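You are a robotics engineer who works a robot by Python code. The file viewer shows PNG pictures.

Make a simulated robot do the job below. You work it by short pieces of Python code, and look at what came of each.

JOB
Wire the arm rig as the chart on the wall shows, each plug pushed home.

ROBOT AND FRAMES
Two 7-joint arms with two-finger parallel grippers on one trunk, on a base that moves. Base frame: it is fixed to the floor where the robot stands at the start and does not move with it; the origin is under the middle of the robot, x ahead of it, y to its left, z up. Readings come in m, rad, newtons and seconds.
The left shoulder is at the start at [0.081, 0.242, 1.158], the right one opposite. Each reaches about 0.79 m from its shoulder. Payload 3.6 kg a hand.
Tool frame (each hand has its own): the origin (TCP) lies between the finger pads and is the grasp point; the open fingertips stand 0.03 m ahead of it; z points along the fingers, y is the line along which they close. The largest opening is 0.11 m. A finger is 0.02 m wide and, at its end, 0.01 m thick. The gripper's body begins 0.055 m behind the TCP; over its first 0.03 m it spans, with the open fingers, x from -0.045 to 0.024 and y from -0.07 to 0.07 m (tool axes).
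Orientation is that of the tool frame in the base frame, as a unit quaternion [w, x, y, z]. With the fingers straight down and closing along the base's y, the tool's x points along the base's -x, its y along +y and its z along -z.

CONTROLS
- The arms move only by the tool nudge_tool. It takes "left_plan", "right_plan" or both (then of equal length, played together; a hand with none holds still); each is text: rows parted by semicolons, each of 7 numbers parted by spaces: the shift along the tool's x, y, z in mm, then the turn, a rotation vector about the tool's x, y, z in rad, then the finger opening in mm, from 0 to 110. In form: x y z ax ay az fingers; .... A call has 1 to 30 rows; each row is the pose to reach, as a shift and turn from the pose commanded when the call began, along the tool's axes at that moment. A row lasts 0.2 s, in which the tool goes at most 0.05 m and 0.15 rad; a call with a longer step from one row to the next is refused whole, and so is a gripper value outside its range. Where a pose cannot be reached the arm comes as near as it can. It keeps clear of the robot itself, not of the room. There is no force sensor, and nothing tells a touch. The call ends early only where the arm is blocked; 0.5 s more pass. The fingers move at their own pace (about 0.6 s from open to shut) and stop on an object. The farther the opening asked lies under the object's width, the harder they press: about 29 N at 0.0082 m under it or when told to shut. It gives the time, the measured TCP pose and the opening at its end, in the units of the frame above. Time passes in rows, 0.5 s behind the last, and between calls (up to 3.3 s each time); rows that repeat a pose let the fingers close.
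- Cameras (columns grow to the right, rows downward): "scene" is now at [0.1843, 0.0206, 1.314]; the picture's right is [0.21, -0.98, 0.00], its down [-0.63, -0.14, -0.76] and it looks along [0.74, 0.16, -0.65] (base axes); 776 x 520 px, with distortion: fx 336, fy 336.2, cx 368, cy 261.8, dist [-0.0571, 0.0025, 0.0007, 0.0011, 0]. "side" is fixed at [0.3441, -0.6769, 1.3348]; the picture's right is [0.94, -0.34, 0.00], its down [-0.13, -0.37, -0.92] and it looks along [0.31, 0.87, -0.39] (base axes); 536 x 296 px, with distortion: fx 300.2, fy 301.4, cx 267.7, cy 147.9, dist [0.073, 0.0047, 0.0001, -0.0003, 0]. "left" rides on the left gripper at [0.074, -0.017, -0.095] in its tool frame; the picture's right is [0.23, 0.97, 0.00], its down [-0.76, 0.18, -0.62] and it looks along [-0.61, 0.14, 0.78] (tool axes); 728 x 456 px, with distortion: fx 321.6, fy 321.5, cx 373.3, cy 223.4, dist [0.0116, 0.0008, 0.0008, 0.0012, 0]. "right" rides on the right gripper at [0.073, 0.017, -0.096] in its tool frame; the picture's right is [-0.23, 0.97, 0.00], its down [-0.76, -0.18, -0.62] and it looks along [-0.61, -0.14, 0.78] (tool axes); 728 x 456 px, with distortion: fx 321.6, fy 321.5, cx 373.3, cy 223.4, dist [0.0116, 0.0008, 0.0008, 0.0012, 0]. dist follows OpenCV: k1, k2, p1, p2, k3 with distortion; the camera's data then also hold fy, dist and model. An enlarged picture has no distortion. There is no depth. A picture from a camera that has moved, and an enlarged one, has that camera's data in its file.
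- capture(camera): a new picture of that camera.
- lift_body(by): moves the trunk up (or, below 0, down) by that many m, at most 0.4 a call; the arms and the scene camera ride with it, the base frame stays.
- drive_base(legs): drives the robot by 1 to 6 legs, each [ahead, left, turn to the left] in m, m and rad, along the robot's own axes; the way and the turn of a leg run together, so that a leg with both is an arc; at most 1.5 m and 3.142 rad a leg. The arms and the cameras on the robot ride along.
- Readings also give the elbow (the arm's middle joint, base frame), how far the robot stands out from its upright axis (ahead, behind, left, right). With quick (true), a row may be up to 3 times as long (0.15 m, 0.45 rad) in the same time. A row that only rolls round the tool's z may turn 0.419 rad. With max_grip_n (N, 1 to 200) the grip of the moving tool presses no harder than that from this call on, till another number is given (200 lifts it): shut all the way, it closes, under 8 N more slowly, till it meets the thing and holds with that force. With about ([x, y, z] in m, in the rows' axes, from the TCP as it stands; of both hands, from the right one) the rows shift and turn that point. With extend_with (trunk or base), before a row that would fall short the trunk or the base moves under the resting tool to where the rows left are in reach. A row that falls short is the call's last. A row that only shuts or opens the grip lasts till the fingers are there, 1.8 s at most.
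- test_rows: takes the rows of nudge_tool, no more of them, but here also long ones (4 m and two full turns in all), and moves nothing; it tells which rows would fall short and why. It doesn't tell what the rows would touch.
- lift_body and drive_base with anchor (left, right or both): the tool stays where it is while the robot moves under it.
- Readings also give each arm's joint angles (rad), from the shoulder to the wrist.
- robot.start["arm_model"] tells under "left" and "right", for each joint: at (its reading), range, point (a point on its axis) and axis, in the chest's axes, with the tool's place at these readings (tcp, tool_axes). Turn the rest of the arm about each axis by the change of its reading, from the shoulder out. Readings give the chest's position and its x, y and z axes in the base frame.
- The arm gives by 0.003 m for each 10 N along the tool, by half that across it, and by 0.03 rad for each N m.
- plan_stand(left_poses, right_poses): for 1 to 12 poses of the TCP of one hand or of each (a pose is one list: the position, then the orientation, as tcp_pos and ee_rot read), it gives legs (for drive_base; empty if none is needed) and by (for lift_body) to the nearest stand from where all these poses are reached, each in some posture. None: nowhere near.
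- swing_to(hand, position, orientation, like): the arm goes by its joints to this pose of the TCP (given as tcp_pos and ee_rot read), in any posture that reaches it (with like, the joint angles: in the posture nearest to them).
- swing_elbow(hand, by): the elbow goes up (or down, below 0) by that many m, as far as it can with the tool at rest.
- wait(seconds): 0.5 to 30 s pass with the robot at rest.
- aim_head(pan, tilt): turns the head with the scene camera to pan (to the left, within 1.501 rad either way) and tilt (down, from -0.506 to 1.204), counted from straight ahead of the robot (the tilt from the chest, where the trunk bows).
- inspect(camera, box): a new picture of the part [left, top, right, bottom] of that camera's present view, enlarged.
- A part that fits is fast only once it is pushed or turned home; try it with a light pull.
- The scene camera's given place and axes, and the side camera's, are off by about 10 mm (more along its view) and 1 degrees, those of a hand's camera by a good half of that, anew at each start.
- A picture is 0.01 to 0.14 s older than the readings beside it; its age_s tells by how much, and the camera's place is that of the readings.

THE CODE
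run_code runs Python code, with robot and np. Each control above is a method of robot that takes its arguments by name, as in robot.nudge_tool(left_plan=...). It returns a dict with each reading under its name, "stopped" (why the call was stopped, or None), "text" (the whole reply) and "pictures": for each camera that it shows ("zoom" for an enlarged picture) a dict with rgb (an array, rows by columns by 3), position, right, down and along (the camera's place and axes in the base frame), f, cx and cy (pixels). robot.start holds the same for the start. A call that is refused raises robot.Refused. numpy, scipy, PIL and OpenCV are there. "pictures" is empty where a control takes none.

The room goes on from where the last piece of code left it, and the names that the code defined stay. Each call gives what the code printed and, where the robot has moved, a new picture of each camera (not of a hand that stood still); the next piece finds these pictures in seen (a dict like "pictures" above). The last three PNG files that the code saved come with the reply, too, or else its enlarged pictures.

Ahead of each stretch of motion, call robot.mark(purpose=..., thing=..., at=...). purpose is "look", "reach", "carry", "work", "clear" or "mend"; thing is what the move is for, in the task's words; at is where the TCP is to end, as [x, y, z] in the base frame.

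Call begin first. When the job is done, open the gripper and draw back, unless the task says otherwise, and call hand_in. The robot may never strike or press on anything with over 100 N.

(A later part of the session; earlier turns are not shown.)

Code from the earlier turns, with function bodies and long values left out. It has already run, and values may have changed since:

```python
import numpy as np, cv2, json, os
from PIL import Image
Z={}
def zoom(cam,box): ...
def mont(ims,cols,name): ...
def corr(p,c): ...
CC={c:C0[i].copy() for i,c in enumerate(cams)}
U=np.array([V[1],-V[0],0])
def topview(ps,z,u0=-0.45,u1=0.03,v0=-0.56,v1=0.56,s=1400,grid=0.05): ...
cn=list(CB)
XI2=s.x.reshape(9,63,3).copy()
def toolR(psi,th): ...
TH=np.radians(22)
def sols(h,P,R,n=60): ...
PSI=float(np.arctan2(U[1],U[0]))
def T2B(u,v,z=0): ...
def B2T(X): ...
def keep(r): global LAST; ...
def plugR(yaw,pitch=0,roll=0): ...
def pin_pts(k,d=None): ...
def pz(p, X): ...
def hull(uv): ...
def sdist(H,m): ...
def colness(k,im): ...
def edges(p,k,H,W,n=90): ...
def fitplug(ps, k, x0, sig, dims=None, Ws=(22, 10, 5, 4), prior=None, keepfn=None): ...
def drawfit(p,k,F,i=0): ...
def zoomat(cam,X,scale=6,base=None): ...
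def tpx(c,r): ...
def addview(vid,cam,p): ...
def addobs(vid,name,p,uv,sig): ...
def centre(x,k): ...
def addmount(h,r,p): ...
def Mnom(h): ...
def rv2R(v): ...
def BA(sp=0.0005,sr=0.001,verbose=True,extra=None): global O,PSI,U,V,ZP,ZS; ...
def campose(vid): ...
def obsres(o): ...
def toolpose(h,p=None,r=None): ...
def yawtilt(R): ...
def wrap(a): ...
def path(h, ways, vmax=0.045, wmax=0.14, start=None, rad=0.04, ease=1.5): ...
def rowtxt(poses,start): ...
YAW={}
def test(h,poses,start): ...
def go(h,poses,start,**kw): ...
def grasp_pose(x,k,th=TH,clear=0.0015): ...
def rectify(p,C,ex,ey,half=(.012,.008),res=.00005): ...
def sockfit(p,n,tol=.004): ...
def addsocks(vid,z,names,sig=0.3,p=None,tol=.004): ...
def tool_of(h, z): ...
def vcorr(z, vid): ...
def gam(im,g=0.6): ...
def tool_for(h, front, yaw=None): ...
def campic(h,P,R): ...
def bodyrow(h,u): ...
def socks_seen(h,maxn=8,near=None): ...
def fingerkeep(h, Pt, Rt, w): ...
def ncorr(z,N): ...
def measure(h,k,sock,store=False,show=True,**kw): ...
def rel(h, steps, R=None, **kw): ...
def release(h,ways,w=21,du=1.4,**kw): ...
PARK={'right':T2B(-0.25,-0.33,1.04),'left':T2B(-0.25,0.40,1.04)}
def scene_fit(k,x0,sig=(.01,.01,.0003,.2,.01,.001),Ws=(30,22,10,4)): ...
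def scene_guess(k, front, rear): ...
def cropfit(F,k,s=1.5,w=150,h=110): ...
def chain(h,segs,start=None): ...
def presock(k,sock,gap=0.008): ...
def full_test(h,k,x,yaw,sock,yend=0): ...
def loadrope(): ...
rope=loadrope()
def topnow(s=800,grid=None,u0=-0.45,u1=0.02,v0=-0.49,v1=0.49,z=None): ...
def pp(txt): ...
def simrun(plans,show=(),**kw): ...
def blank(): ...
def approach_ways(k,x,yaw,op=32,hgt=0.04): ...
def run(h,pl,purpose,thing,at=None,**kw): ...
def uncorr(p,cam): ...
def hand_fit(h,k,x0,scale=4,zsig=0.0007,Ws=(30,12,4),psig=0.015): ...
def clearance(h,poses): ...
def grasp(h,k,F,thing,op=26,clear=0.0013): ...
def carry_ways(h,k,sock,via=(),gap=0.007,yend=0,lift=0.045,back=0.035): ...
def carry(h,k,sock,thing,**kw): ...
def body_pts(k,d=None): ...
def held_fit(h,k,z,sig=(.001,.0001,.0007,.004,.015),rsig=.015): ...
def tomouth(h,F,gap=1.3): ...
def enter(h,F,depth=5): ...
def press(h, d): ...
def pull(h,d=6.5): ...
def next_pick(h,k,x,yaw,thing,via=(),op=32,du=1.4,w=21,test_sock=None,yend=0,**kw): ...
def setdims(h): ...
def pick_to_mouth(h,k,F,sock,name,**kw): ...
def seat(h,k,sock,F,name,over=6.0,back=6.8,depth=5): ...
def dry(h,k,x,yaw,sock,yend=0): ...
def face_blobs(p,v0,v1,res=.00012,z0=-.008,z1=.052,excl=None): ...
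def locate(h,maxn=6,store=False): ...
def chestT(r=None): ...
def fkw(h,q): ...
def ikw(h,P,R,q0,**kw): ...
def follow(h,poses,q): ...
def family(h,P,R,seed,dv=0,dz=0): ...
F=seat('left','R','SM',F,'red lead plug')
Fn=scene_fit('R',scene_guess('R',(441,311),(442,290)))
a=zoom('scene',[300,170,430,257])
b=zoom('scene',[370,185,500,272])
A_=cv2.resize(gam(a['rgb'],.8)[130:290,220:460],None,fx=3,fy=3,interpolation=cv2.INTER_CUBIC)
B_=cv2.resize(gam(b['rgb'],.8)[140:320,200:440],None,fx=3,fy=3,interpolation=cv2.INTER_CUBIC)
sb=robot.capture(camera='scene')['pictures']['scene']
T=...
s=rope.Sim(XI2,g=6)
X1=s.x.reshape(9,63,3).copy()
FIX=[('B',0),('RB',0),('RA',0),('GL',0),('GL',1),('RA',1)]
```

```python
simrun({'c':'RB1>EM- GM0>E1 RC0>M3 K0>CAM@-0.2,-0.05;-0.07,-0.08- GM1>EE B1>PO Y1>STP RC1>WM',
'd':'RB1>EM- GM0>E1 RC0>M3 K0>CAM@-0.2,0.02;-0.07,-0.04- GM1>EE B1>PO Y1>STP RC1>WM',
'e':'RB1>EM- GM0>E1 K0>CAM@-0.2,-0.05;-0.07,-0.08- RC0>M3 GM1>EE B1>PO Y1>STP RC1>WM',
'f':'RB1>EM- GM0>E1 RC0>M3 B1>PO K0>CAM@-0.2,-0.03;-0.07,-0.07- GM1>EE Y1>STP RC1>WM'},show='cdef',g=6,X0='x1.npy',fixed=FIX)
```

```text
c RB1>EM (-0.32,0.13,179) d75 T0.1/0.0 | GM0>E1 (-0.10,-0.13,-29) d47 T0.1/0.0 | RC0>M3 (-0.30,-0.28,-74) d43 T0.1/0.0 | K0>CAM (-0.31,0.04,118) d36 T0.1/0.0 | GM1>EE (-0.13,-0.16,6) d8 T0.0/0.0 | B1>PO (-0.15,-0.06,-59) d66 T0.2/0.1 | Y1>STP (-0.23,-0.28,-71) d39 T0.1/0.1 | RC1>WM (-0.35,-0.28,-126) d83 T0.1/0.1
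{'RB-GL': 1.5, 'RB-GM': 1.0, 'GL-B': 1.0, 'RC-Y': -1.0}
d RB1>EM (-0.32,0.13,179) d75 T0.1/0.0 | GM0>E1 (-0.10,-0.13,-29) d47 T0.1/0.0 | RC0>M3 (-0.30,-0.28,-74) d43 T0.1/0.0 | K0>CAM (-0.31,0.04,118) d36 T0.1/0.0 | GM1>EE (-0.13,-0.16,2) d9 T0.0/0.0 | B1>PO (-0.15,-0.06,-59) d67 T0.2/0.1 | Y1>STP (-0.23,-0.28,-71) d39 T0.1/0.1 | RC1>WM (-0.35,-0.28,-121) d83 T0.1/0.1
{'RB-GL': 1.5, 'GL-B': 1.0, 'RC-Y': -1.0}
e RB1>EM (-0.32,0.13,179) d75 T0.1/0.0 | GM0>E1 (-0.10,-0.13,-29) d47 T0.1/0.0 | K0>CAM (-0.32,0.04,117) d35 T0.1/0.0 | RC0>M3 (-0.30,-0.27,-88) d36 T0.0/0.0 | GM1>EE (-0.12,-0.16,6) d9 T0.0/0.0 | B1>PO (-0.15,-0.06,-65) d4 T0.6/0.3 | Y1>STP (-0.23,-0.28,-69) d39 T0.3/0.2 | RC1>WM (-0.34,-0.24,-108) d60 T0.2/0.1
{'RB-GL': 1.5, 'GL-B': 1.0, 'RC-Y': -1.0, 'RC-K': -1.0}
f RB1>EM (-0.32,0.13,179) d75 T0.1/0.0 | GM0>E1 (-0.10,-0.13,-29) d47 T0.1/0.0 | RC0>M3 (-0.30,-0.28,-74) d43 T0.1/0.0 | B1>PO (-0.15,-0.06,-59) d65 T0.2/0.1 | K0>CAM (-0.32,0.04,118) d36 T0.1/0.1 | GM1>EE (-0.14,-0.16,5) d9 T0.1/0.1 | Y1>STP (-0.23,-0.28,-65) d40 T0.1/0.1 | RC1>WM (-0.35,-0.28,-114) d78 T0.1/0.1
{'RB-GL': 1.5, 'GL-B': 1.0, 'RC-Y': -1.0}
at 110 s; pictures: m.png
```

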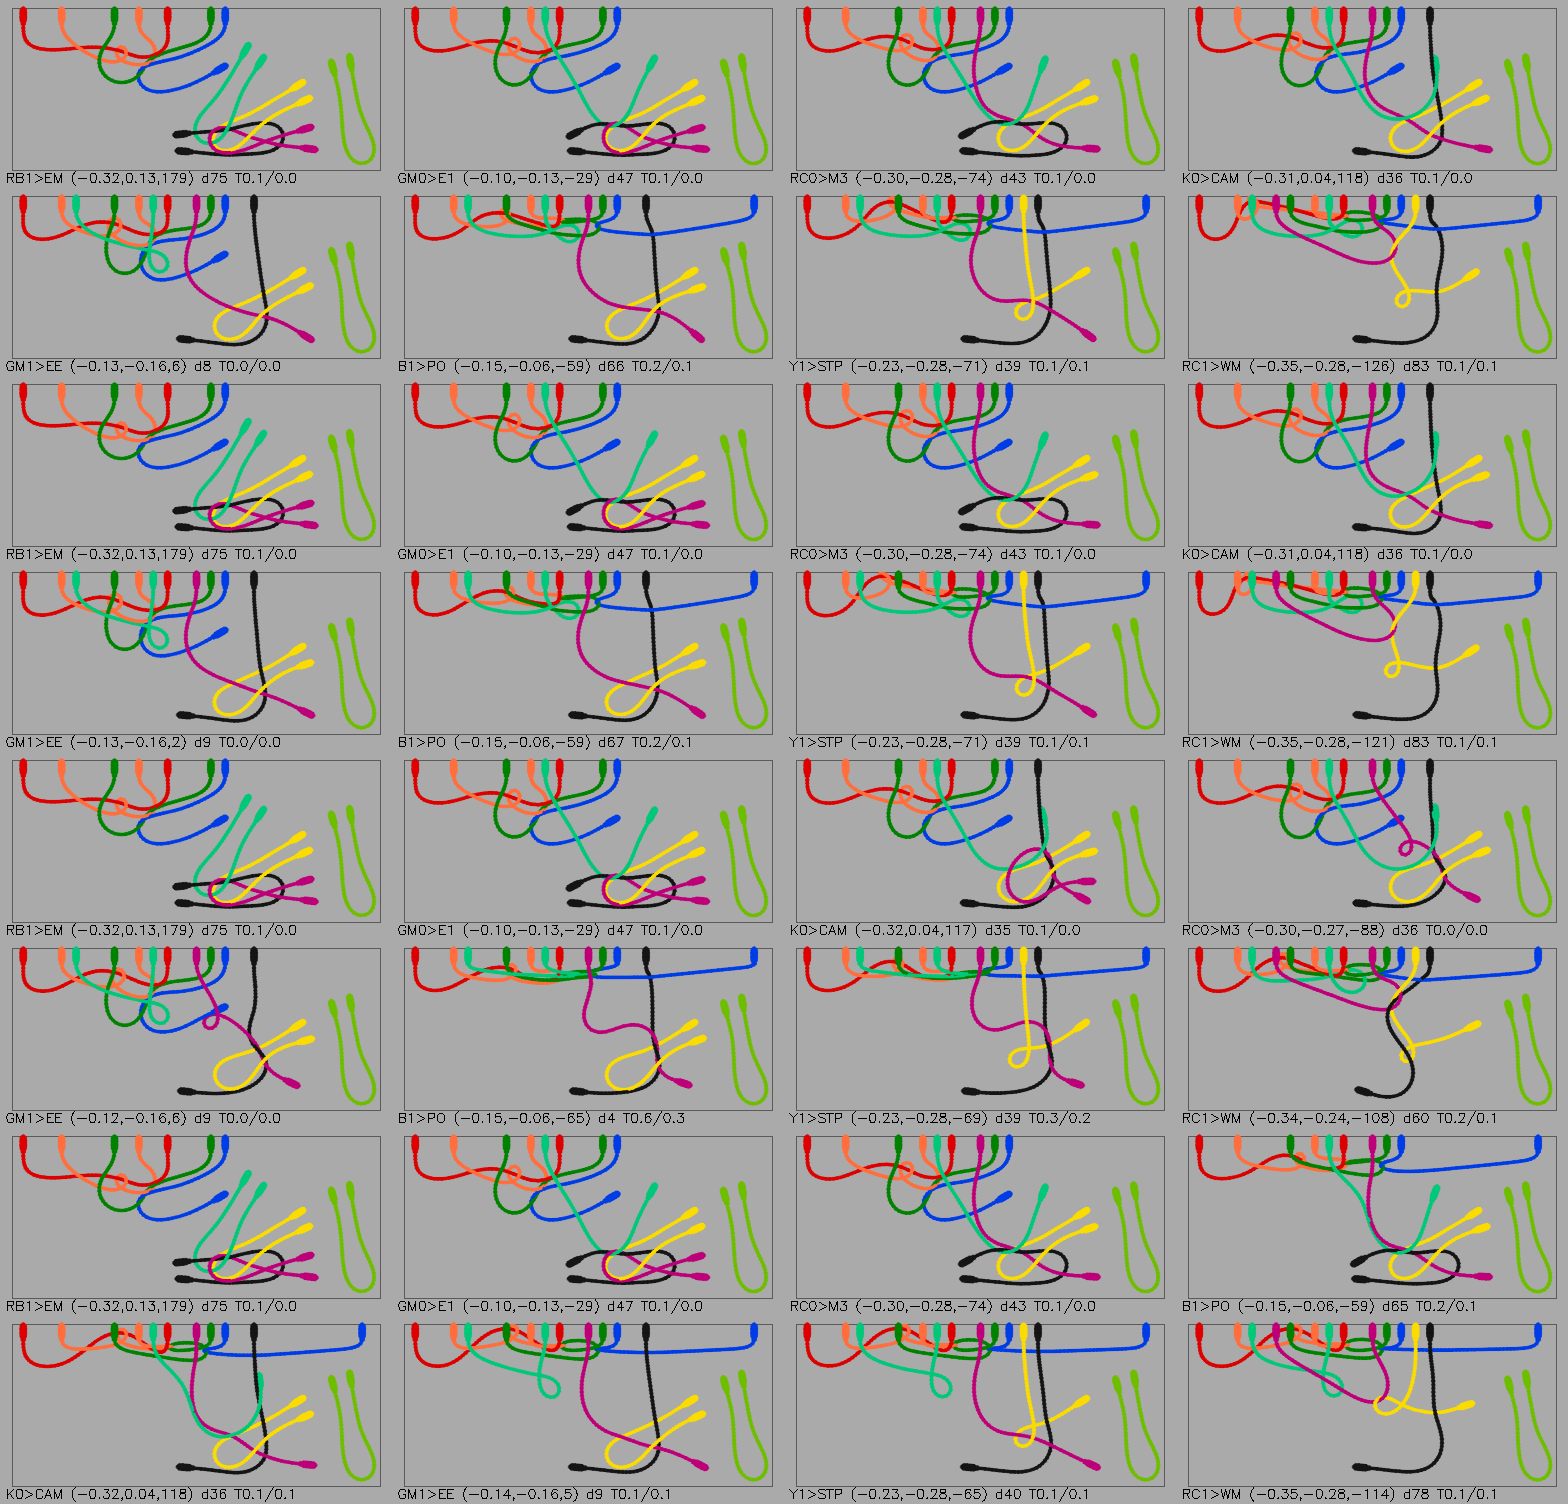

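```python
simrun({'g':'RB1>EM- GM0>E1 RC0>M3 Y1>SO K0>CAM- GM1>EE B1>PO Y0>STP RC1>WM K1>CO- GR0>E2 GR1>SE',
'h':'RB1>EM- GM0>E1 RC0>M3 Y1>SO B1>PO K0>CAM- GM1>EE RC1>WM Y0>STP K1>CO- GR0>E2 GR1>SE'},show='gh',g=6,X0='x1.npy',fixed=FIX)
```

```text
g RB1>EM (-0.32,0.13,179) d75 T0.1/0.0 | GM0>E1 (-0.10,-0.13,-29) d47 T0.1/0.0 | RC0>M3 (-0.30,-0.28,-74) d43 T0.1/0.0 | Y1>SO (-0.23,-0.28,-71) d39 T0.1/0.0 | K0>CAM (-0.31,0.04,107) d41 T0.1/0.0 | GM1>EE (-0.13,-0.16,11) d5 T0.0/0.0 | B1>PO (-0.15,-0.06,-59) d64 T0.2/0.1 | Y0>STP (-0.19,-0.25,-71) d24 T0.1/0.1 | RC1>WM (-0.35,-0.28,-129) d83 T0.1/0.1 | K1>CO (-0.36,0.03,76) d82 T0.1/0.1 | GR0>E2 (-0.14,-0.34,14) d44 T0.1/0.1 | GR1>SE (-0.13,-0.39,-33) d67 T0.1/0.1
{'RB-GL': 1.5, 'GL-B': 1.0, 'B-Y': 1.0, 'B-K': -1.0, 'RC-Y': -1.0, 'Y-K': -2.0}
h RB1>EM (-0.32,0.13,179) d75 T0.1/0.0 | GM0>E1 (-0.10,-0.13,-29) d47 T0.1/0.0 | RC0>M3 (-0.30,-0.28,-74) d43 T0.1/0.0 | Y1>SO (-0.23,-0.28,-71) d39 T0.1/0.0 | B1>PO (-0.15,-0.06,-59) d66 T0.2/0.1 | K0>CAM (-0.31,0.03,109) d43 T0.1/0.1 | GM1>EE (-0.14,-0.16,13) d4 T0.1/0.1 | RC1>WM (-0.35,-0.29,-84) d75 T0.1/0.1 | Y0>STP (-0.20,-0.24,-76) d64 T0.1/0.1 | K1>CO (-0.36,0.03,84) d83 T0.1/0.1 | GR0>E2 (-0.14,-0.34,14) d44 T0.1/0.1 | GR1>SE (-0.13,-0.39,-33) d68 T0.1/0.1
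{'RB-GL': 1.5, 'GL-B': 1.0, 'B-Y': 1.0, 'RC-Y': -1.0, 'Y-K': -2.0}
at 110 s; pictures: m.png
```

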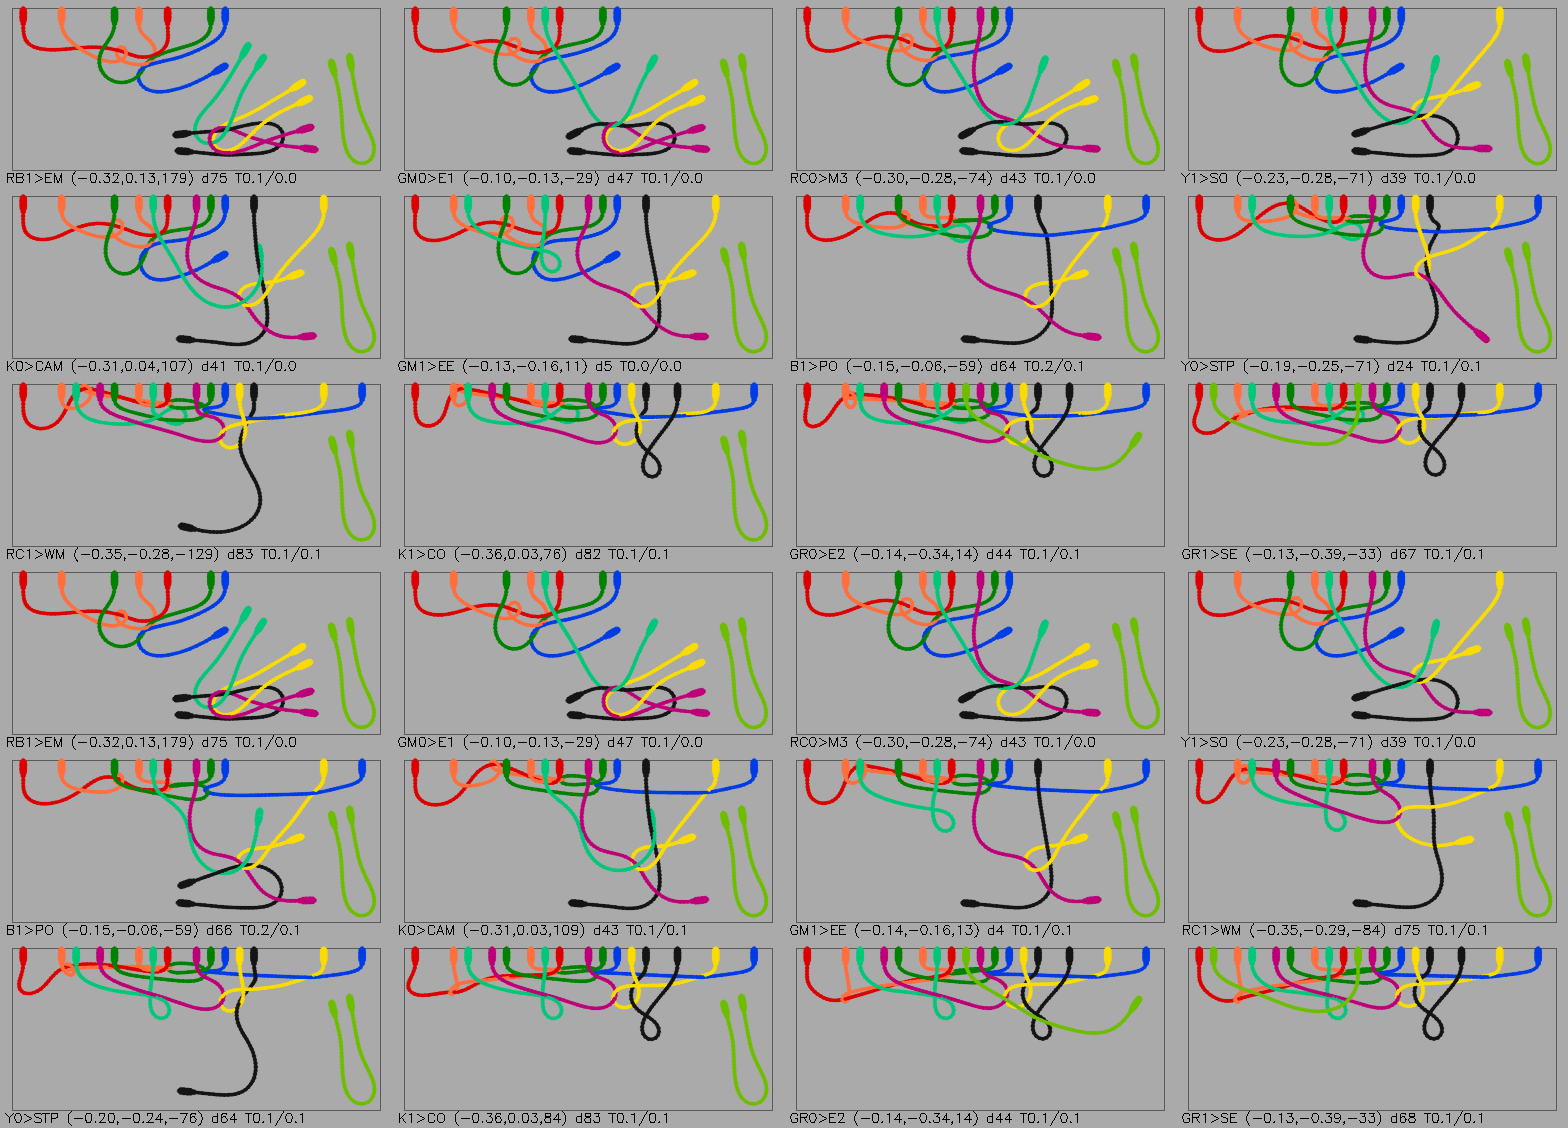

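```python
x=Fn['x']
r=next_pick('left','R',x,wrap(x[3]-PSI-np.pi)+np.pi,'red lead plug for ELBOW MOT',via=[(-0.2,0.3,0.99)])
if r: F=hand_fit('left','R',x);Image.fromarray(gam(drawfit(F['p'],'R',F),.8)).save('m.png')
else: blank()
```

```text
clearance 0.045
t 115.5 left T [-0.267   0.1052  0.922 ] err mm [-1.9  0.1 -0.7] rot [ 3. -2. -6.] grip 0.0318 q [ 1.64 -0.13 -1.64  1.28 -1.92  1.95  0.66] elbow [-0.27  0.37  1.13]
hand fit [-0.2891  0.1074  0.8577] yaw 173.9 pitch 0.5 [81] [0.2] in tool [ 3.97 -0.3  68.67] cam-cmd [-2.1 -0.6  0.3]
at 115 s; pictures: scene, left, side, m.png
```

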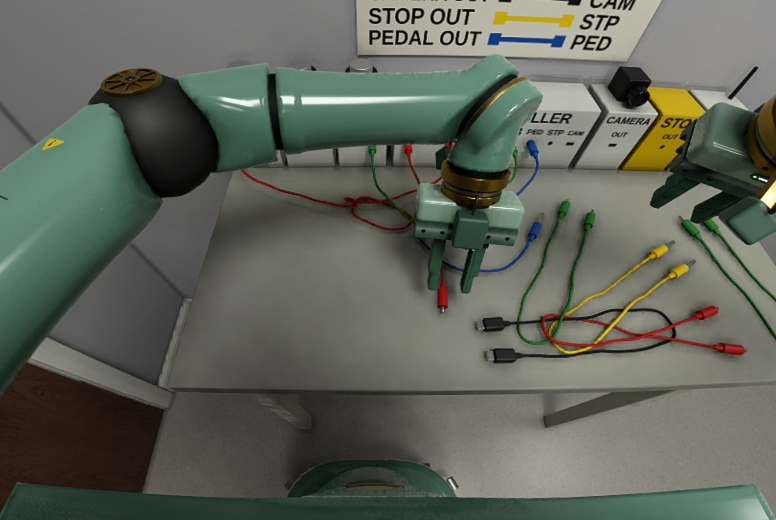

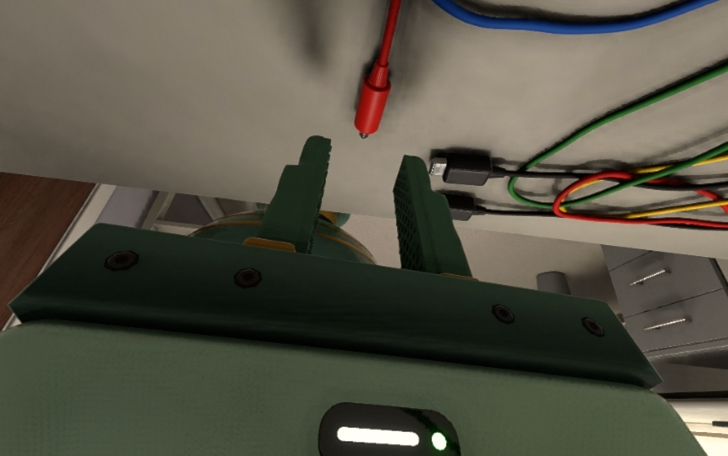

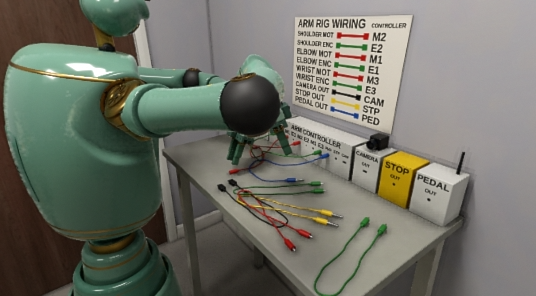

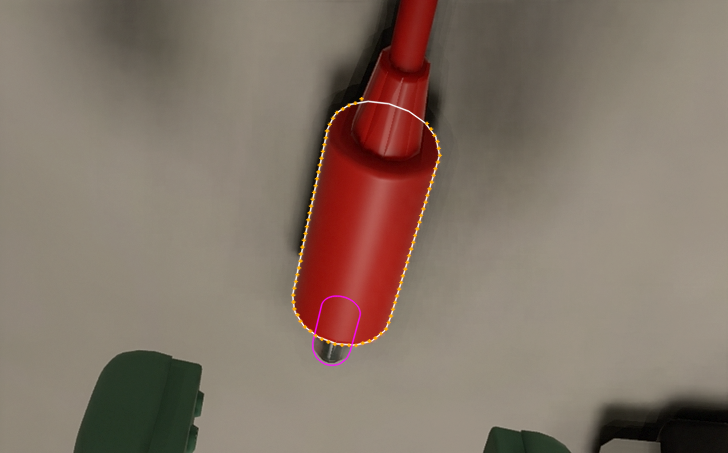

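```python
lb=robot.capture(camera='left')['pictures']['left'];sb=robot.capture(camera='scene')['pictures']['scene']
KX=np.r_[T2B(-0.3165,0.0555,0.855),PSI+np.radians(94),0,0]
Z['kl']=zoomat('left',centre(KX,'K'),5,lb);Z['ks']=zoomat('scene',centre(KX,'K'),6,sb);Z['kl_F']=F
F=pick_to_mouth('left','R',F,'EM','red lead plug',lift=0.025,via=[(-0.25,0.22,0.925),(-0.15,0.31,0.957)],back=0.025)
```

```text
t 117.0 left T [-0.2641  0.1068  0.8848] err mm [0.6 2.1 1.2] rot [-6. -1.  0.] grip 0.0124 q [ 1.57 -0.13 -1.67  1.24 -1.95  1.88  0.65] elbow [-0.27  0.38  1.1 ]
expected [-12.57  -0.    32.97] held [-12.76  -0.16  32.79] pitch 1.24 [48] [0.65]
clearance 0.025
t 122.7 left T [-0.0421  0.3355  0.9342] err mm [-1.6 -2.  -2. ] rot [4. 0. 7.] grip 0.0124 q [ 1.99  0.39 -2.1   1.48 -1.96  1.17 -2.31] elbow [-0.28  0.54  1.22]
3 sockets 12 letters rms 0.68 N [-0.3 -0.3 -0.8  0.4  0.1 -0.3] | in hand [-12.84  -0.06  33.59] [49] [0.53] | pitch -0.42 yaw 0.36 roll 0.97 tip mm [-8.24 -1.1  -1.45] face mm [-17.74  -1.16  -1.38]
t 123.4 stopped None moved mm [9.  1.3 2.6] grip 0.0124
2 sockets 14 letters rms 0.67 N [-2.3  0.5  0.9  0.6 -0.1 -0. ] | in hand [-12.93  -0.09  33.21] [50] [0.54] | pitch 0.27 yaw 0.39 roll 1.58 tip mm [-1.13  0.63  0.93] face mm [-10.63   0.56   0.89]
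at 123 s; pictures: scene, left, side, fit.png
```

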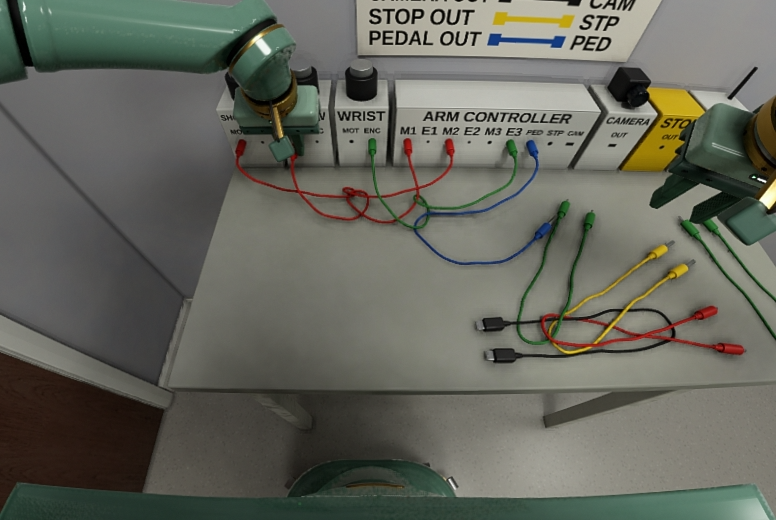

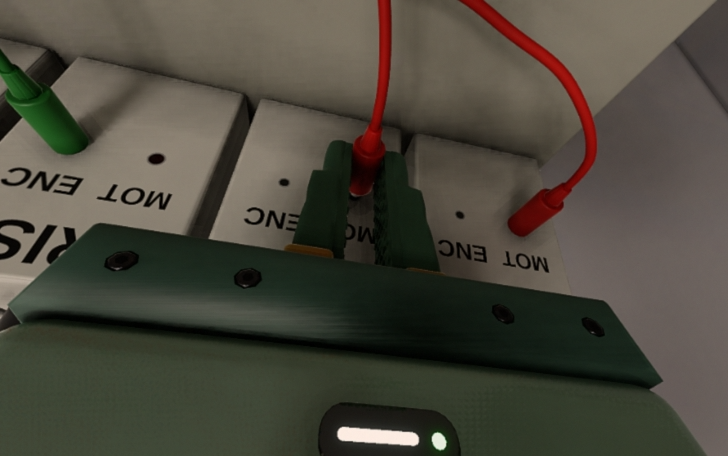

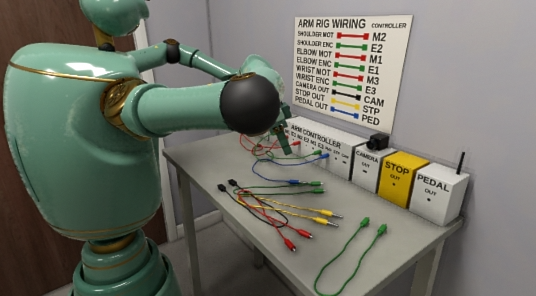

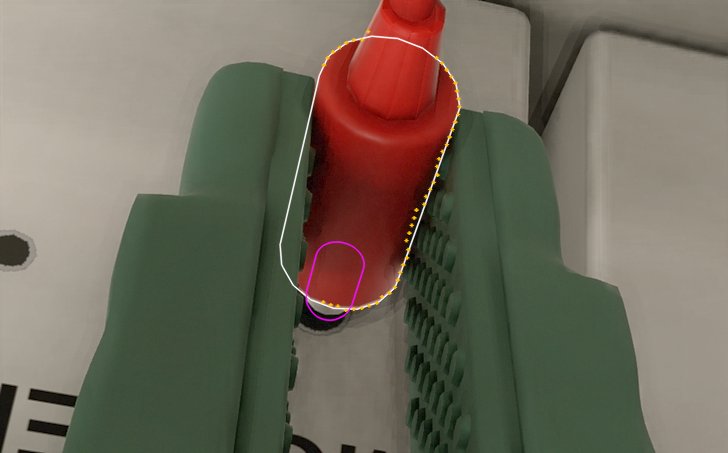

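```python
F['e'][2]-=0.0003
F=seat('left','R','EM',F,'red lead plug')
mont([gam(zoom('scene',[500,180,630,267])['rgb'],.8)],1,'m.png')
```

```text
t 124.4 stopped None moved mm [ 3.5 -0.8 -0.2] grip 0.0124
3 sockets 12 letters rms 0.7 N [-0.2  0.5  0.  -0.1 -0.3  0.4] | in hand [-12.85  -0.1   32.93] [50] [0.3] | pitch 0.45 yaw 0.42 roll 1.51 tip mm [ 3.16 -0.11  0.73] face mm [-6.34 -0.18  0.65]
t 125.7 stopped None moved mm [ 6.3  0.6 -0.7] grip 0.0124
3 sockets 14 letters rms 0.71 N [-1.5 -0.6  1.  -0.9 -0.6 -0.2] | in hand [-12.76  -0.11  32.73] [50] [0.32] | pitch 1.06 yaw 0.43 roll 23.96 tip mm [ 9.69 -0.14  0.74] face mm [ 0.19 -0.21  0.57]
at 126 s; pictures: scene, left, side, fit.png, m.png
```

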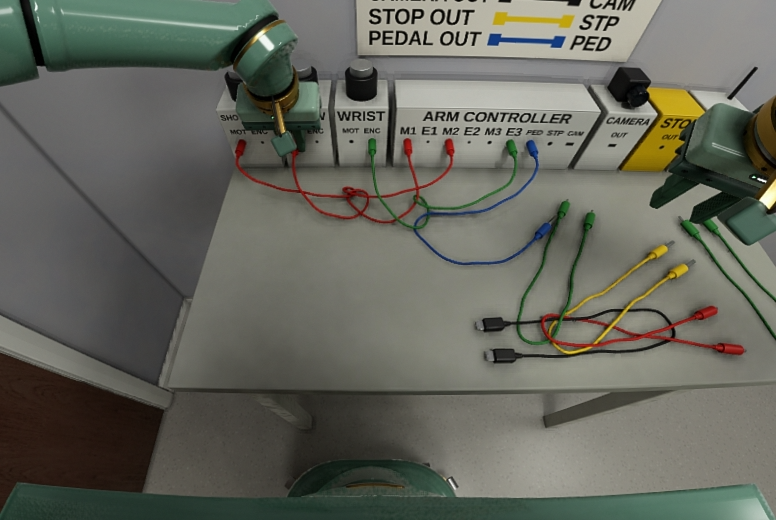

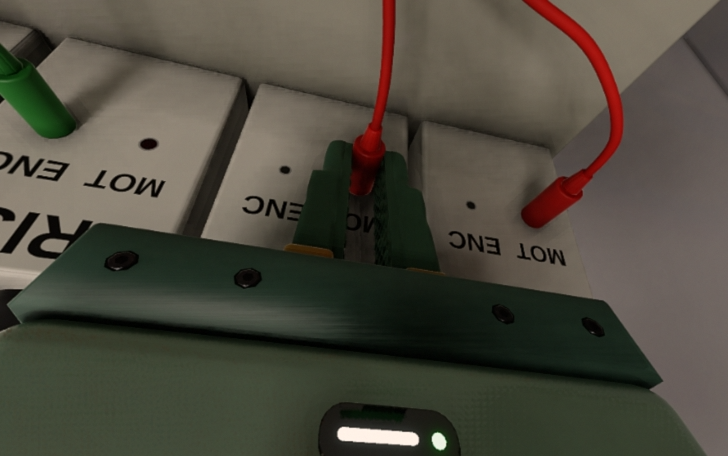

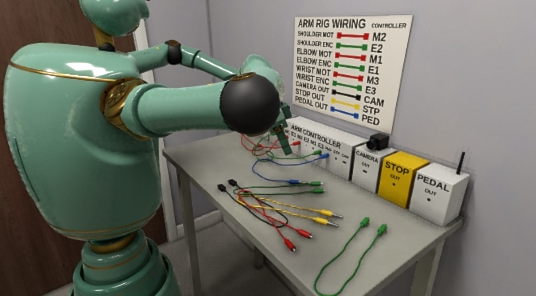

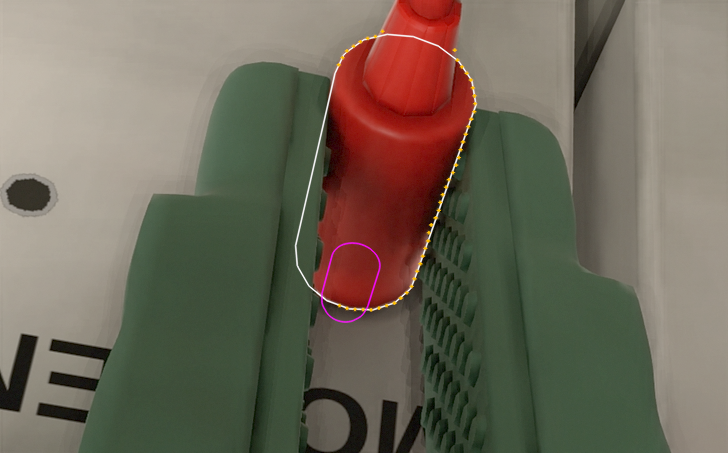

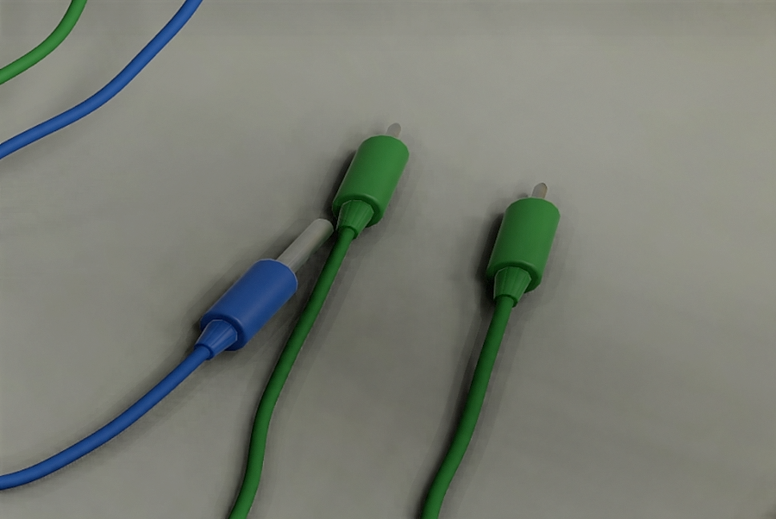

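```python
PARK['left']=T2B(-0.15,0.53,1.04)
pl=release('left',[(T2B(-0.09,0.38,1.02),None,None,None),(PARK['left'],PSI+0.25,TH,32)]);print(clearance('left',pl[0][4:]))
r=run('left',pl,'clear','red lead plug in ELBOW MOT')
setdims('right');Fn=scene_fit('G',scene_guess('G',(566,203),(560,217)));x=Fn['x'];G=grasp_pose(x,'G')
h='right';qa=np.array(LAST['right_joint angles'])
for seed in([1.9,0.9,-2.0,1.8,1.9,-1.4,1.3],[2.2,0.8,-2.3,1.8,2.0,-1.2,1.3]):
    qb,e=ikw(h,G+[0,0,0.075],toolR(x[3],TH),seed);L=[fkw(h,qa+(qb-qa)*t) for t in np.linspace(0,1,11)]
    print(qa.round(2),qb.round(2),round(e,4),'clear',round(clearance(h,L),3));print(np.array([B2T(l[0]) for l in L]).T.round(2))
dv=B2T(np.r_[LAST['robot x, y, heading'][:2],0])[1]
for nm,P,yw,vr in(('RC0',T2B(-0.29,-0.27,0.883),-73,dv),('K0',T2B(-0.31,0.03,0.883),115,dv),('K1',T2B(-0.36,0.02,0.883),85,.15),('RC1',T2B(-0.34,-0.27,0.883),-126,.15),('E1',presock('G','E1')+U*.025,0,dv),('EE',presock('G','EE')+U*.025,0,dv),('WM',presock('R','WM')+U*.025,0,.15),('PO',presock('B','PO')+U*.04,0,.15),('GR1',T2B(-0.14,-0.38,0.883),-35,.15)):
    sd=[1.9,0.5,-2.0,1.6,1.8,-1.3,1.3-np.radians(yw)];fam=family('right',P,toolR(PSI+np.radians(yw),TH),sd,vr-dv)
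    b=max(fam,key=lambda f:f[0]) if fam else None;print(nm,b and (round(b[0],2),b[1].round(2)))
blank()
```

```text
0.0771616653417894
t 128.2 left T [-0.1501  0.5306  1.0422] err mm [-0.3  0.6  2.2] rot [-5. -1. -8.] grip 0.0322 q [ 2.41  1.08 -2.18  2.03 -2.09  1.5  -2.42] elbow [-0.43  0.71  1.25]
scene fit [-0.093  -0.1315  0.8566] yaw -33.8 pitch -0.1 [85] [0.2]
[ 2.48  1.29 -2.14  2.39 -2.31  1.84 -2.17] [ 2.07  0.92 -2.08  1.86  1.73 -1.5   2.01] 0.0001 clear 0.065
[[-0.25 -0.26 -0.26 -0.25 -0.21 -0.15 -0.09 -0.05 -0.04 -0.06 -0.11]
 [-0.13 -0.07 -0.01  0.05  0.07  0.07  0.04 -0.01 -0.05 -0.09 -0.12]
 [ 1.04  1.03  1.04  1.07  1.11  1.14  1.14  1.11  1.06  1.    0.96]]
[ 2.48  1.29 -2.14  2.39 -2.31  1.84 -2.17] [ 2.33  0.78 -2.46  1.86  1.76 -1.21  1.96] 0.0001 clear 0.065
[[-0.25 -0.26 -0.27 -0.26 -0.23 -0.17 -0.12 -0.07 -0.05 -0.07 -0.11]
 [-0.13 -0.07 -0.01  0.04  0.07  0.08  0.06  0.02 -0.03 -0.08 -0.12]
 [ 1.04  1.02  1.03  1.06  1.09  1.11  1.11  1.08  1.04  0.99  0.96]]
RC0 (np.float64(0.32), array([ 0.67,  1.55, -0.85,  2.19,  1.52, -1.74,  2.55]))
K0 (np.float64(0.26), array([ 0.8 ,  0.91, -0.85,  2.25,  2.03, -1.92, -0.27]))
K1 (np.float64(-0.03), array([ 0.5 ,  0.76, -0.7 ,  2.54,  1.73, -2.08,  0.48]))
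RC1 (np.float64(-0.66), array([ 2.25,  1.36, -2.5 ,  2.22,  1.95, -1.88,  3.66]))
E1 (np.float64(0.75), array([ 1.67,  0.35, -1.6 ,  1.33,  1.63, -1.54,  1.5 ]))
EE (np.float64(0.06), array([ 1.66, -0.34, -1.6 ,  0.56,  1.66, -1.51,  1.4 ]))
WM (np.float64(0.09), array([ 1.66, -0.31, -1.6 ,  0.59,  1.66, -1.51,  1.4 ]))
PO (np.float64(0.66), array([ 1.49,  0.9 , -1.15,  0.69,  1.81, -1.44,  0.15]))
GR1 (np.float64(0.93), array([ 0.81,  1.23, -0.7 ,  1.59,  1.46, -1.54,  1.34]))
at 128 s; pictures: scene, left, side
```

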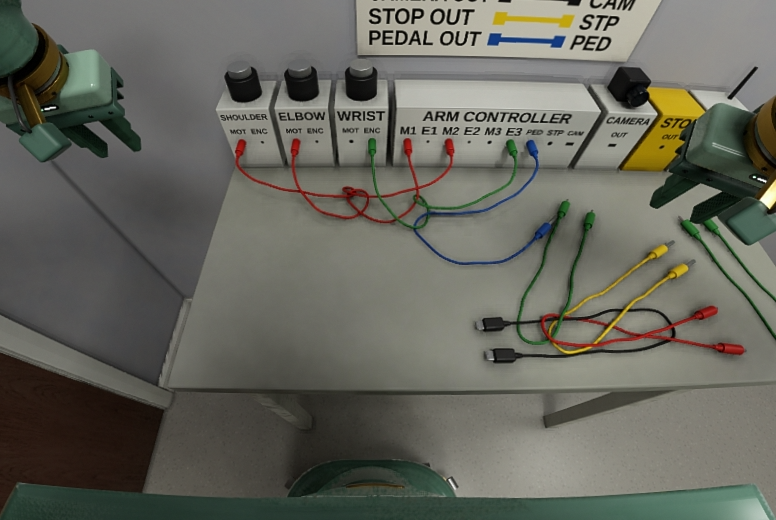

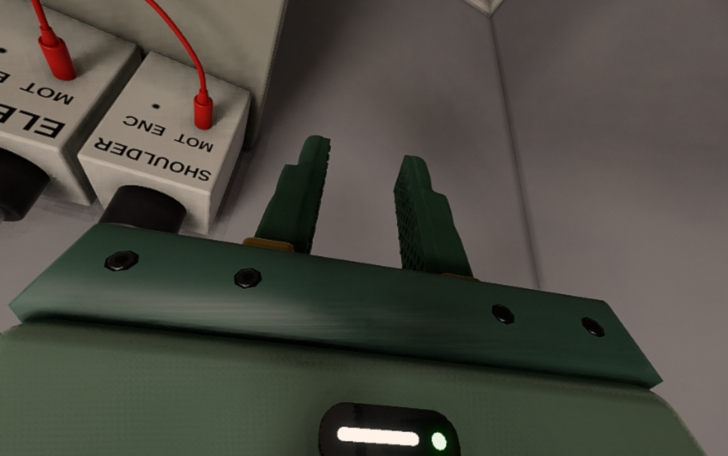

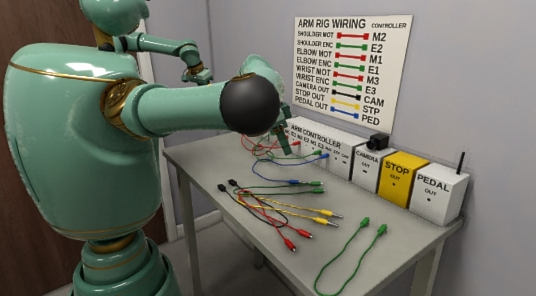

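```python
y=wrap(x[3]-PSI)
pl=path('right',approach_ways('G',x,y,op=28),ease=2);S=presock('G','E1')
sy=YAW['right'];YAW['right']=PSI+y;p2,_=chain('right',[[(G,PSI+y,TH,34)],[(G+[0,0,0.08],None,None,0),(S-U*0.025+[0,0,0.02],PSI,TH,0),(S+U*0.025,PSI,TH,0)]],start=pl[0][-1][:2]);YAW['right']=sy
if 'every row' in test('right',pl[0]+p2,pl[1])['text']:
    r=run('right',pl,'reach','green lead plug for E1',G);F=hand_fit('right','G',x);Image.fromarray(gam(drawfit(F['p'],'G',F),.8)).save('m.png')
```

```text
20 rows: every row is in reach
t 130.1 right T [-0.1132 -0.1172  0.9225] err mm [-0.5  0.8 -0.2] rot [-1. -3.  4.] grip 0.0284 q [ 2.    0.91 -2.1   1.85 -2.33  1.43 -1.93] elbow [-0.37 -0.27  1.2 ]
hand fit [-0.0926 -0.1316  0.857 ] yaw -33.6 pitch -0.5 [82] [0.36] in tool [ 1.96 -1.37 71.58] cam-cmd [-0.3  1.6  1.3]
at 130 s; pictures: scene, right, side, m.png
```

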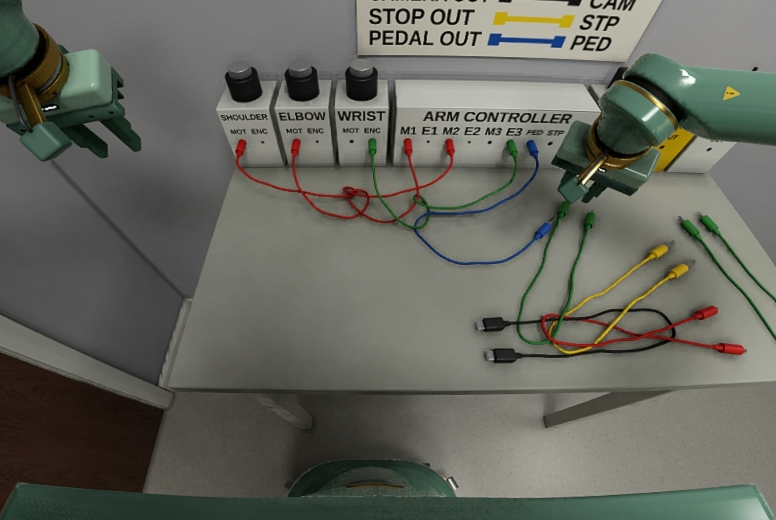

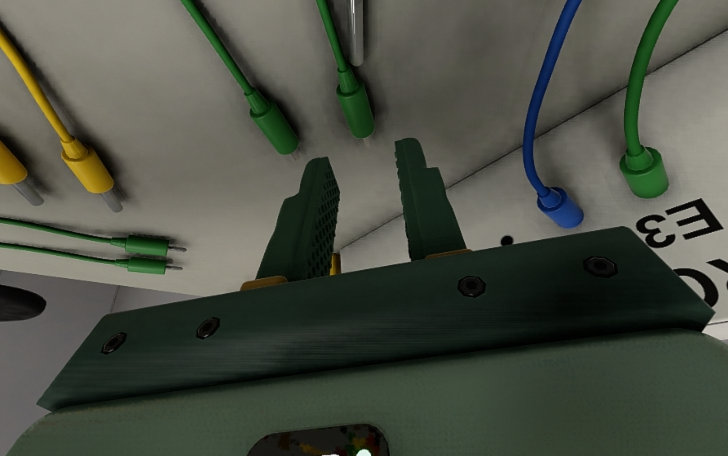

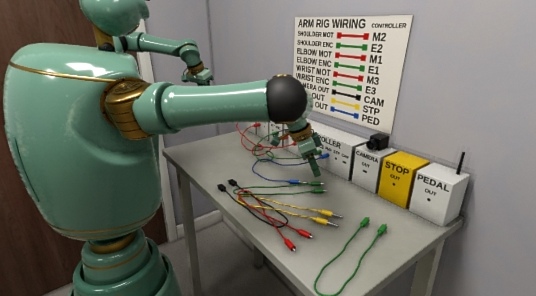

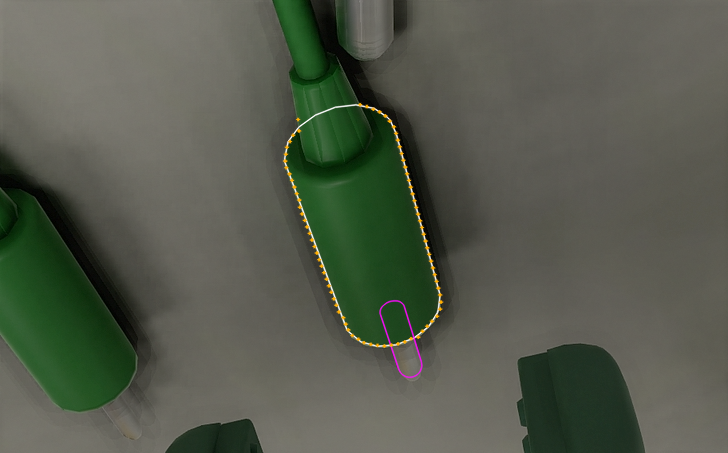

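```python
F=pick_to_mouth('right','G',F,'E1','green lead plug',op=24,lift=0.09,via=[(-0.125,0.0,0.985),(-0.095,0.095,0.975)],back=0.02)
```

```text
t 132.0 right T [-0.1148 -0.1193  0.8829] err mm [-1.8 -1.5  0. ] rot [ 1.  3. -6.] grip 0.0127 q [ 1.9   0.9  -2.1   1.81 -2.37  1.36 -1.87] elbow [-0.36 -0.27  1.18]
expected [-12.57  -0.    32.97] held [-13.22   0.06  32.49] pitch 0.10 [35] [0.53]
clearance 0.031
t 135.4 right T [-0.0421  0.1076  0.9338] err mm [ 2.1  0.3 -1.5] rot [-1. -2.  2.] grip 0.0127 q [ 1.9   0.35 -1.96  1.46 -2.11  1.29 -2.3 ] elbow [-0.28 -0.12  1.19]
3 sockets 12 letters rms 0.58 N [-0.5  0.1 -0.  -1.4 -0.6 -0.7] | in hand [-13.38   0.02  32.62] [39] [0.57] | pitch 0.12 yaw 0.05 roll 11.78 tip mm [-5.53 -0.76 -0.02] face mm [-18.53  -0.77  -0.05]
t 136.1 stopped None moved mm [4.1 0.4 0.6] grip 0.0127
3 sockets 12 letters rms 0.64 N [ 0.2  0.4  1.6  0.5 -0.3 -1.2] | in hand [-13.35   0.    32.51] [39] [0.54] | pitch 0.06 yaw 0.00 roll -8.36 tip mm [-2.16  0.01  0.35] face mm [-15.16   0.01   0.34]
at 136 s; pictures: scene, right, side, fit.png
```

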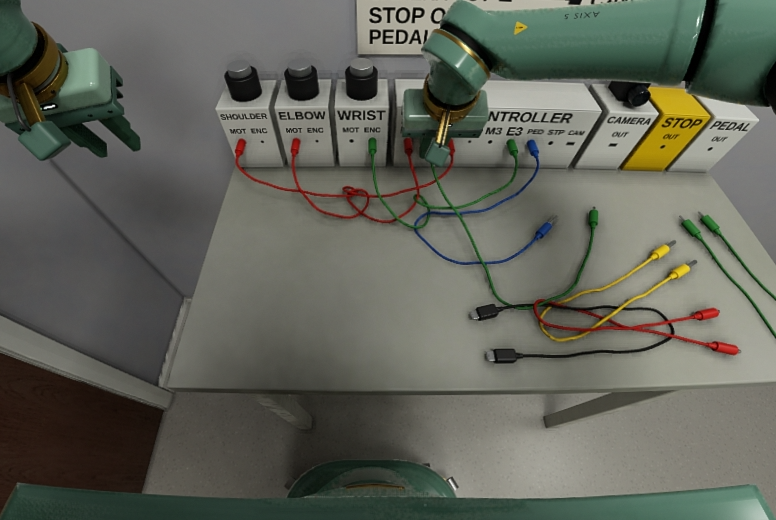

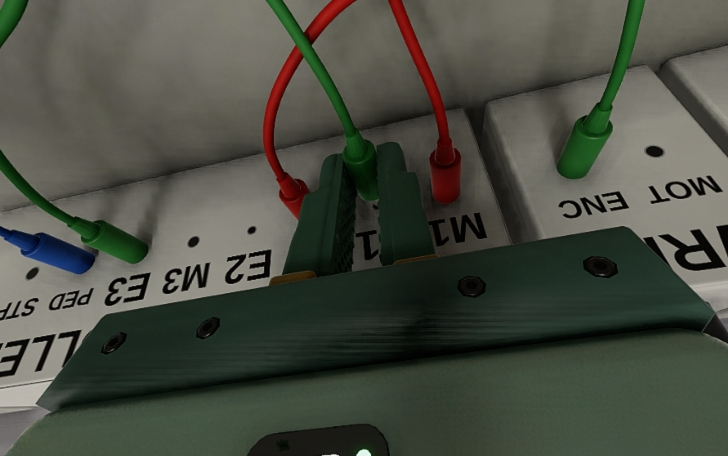

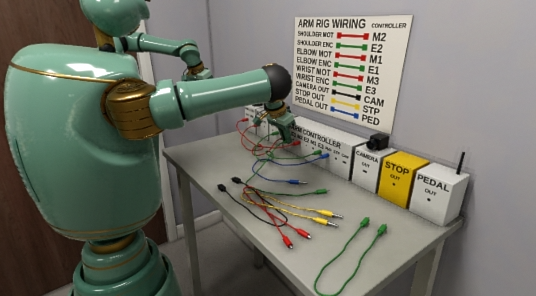

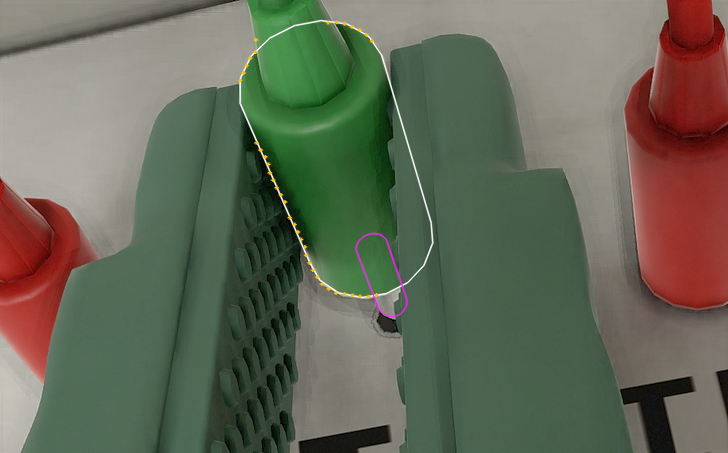

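```python
F=seat('right','G','E1',F,'green lead plug')
Fn=scene_fit('R',scene_guess('R',(717,313),(696,316)))
dry('right','R',Fn['x'],wrap(Fn['x'][3]-PSI),'M3')
mont([gam(zoom('scene',[460,230,750,380])['rgb'],.8)],1,'m.png')
```

```text
t 137.1 stopped None moved mm [ 6.1  0.2 -0.1] grip 0.0127
3 sockets 12 letters rms 0.68 N [-0.9 -1.7  0.3 -1.2 -0.6 -0.9] | in hand [-13.44   0.03  32.28] [40] [0.43] | pitch 0.43 yaw 0.02 roll 11.99 tip mm [ 4.18 -0.21  0.04] face mm [-8.82 -0.21 -0.05]
t 138.5 stopped None moved mm [ 9.2 -0.2 -1. ] grip 0.0127
3 sockets 11 letters rms 0.67 N [-1.  -1.  -1.1 -1.3 -0.2 -0.2] | in hand [-13.31   0.    32.48] [41] [0.43] | pitch 0.07 yaw -0.06 roll -9.42 tip mm [14.05 -0.25 -0.28] face mm [ 1.05 -0.23 -0.3 ]
scene fit [-0.3005 -0.2894  0.8566] yaw -82.3 pitch -0.1 [85] [0.35]
28 rows: every row is in reach
at 139 s; pictures: scene, right, side, fit.png, m.png
```

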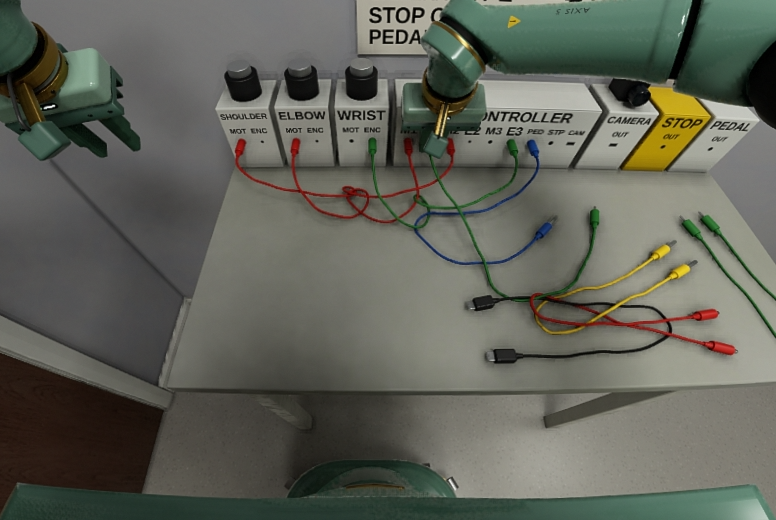

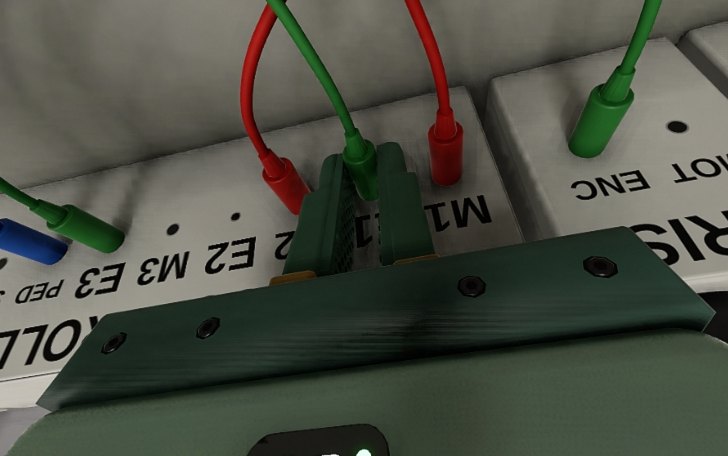

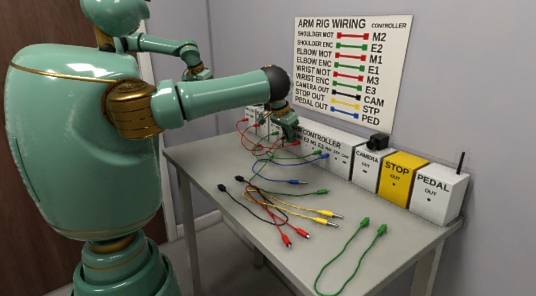

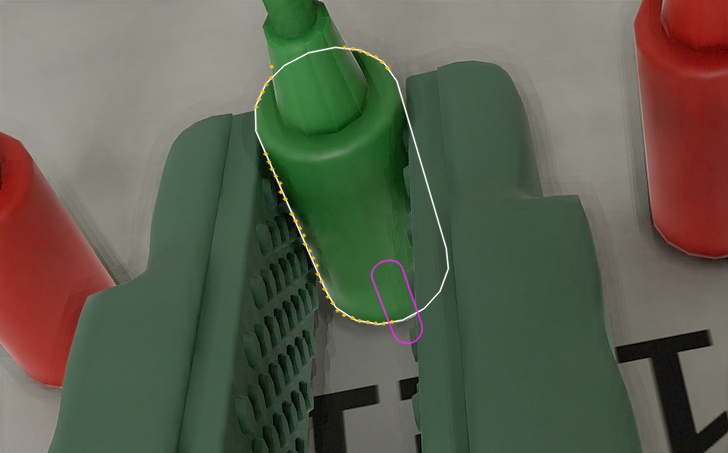

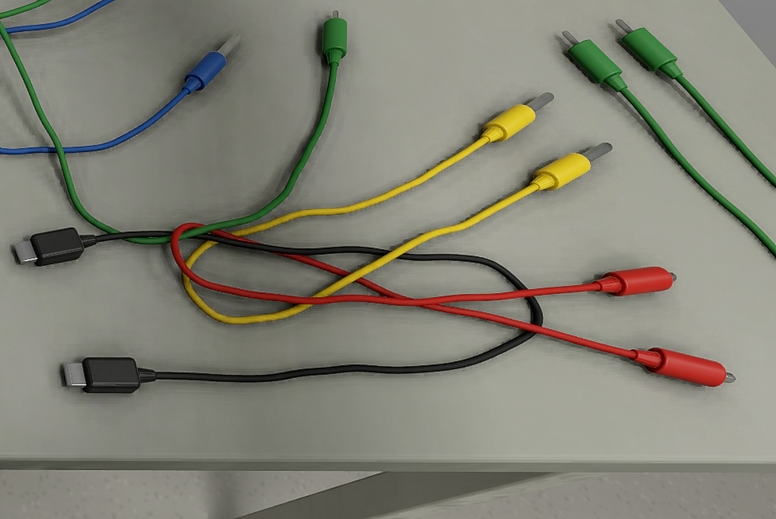

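```python
x=Fn['x']
r=next_pick('right','R',x,wrap(x[3]-PSI),'red lead plug for M3',w=20)
if r: F=hand_fit('right','R',x);Image.fromarray(gam(drawfit(F['p'],'R',F),.8)).save('m.png')
else: blank()
```

```text
clearance 0.042
t 142.5 right T [-0.3074 -0.2652  0.9229] err mm [-3.7 -0.6  0.2] rot [-0. -0. -0.] grip 0.0318 q [ 2.3   1.6  -2.35  2.26 -2.7   1.98 -1.66] elbow [-0.56 -0.35  1.15]
hand fit [-0.3011 -0.2898  0.8556] yaw -82.6 pitch -0.3 [82] [0.21] in tool [ 1.82  1.29 71.67] cam-cmd [-2.1 -0.   0. ]
at 143 s; pictures: scene, right, side, m.png
```

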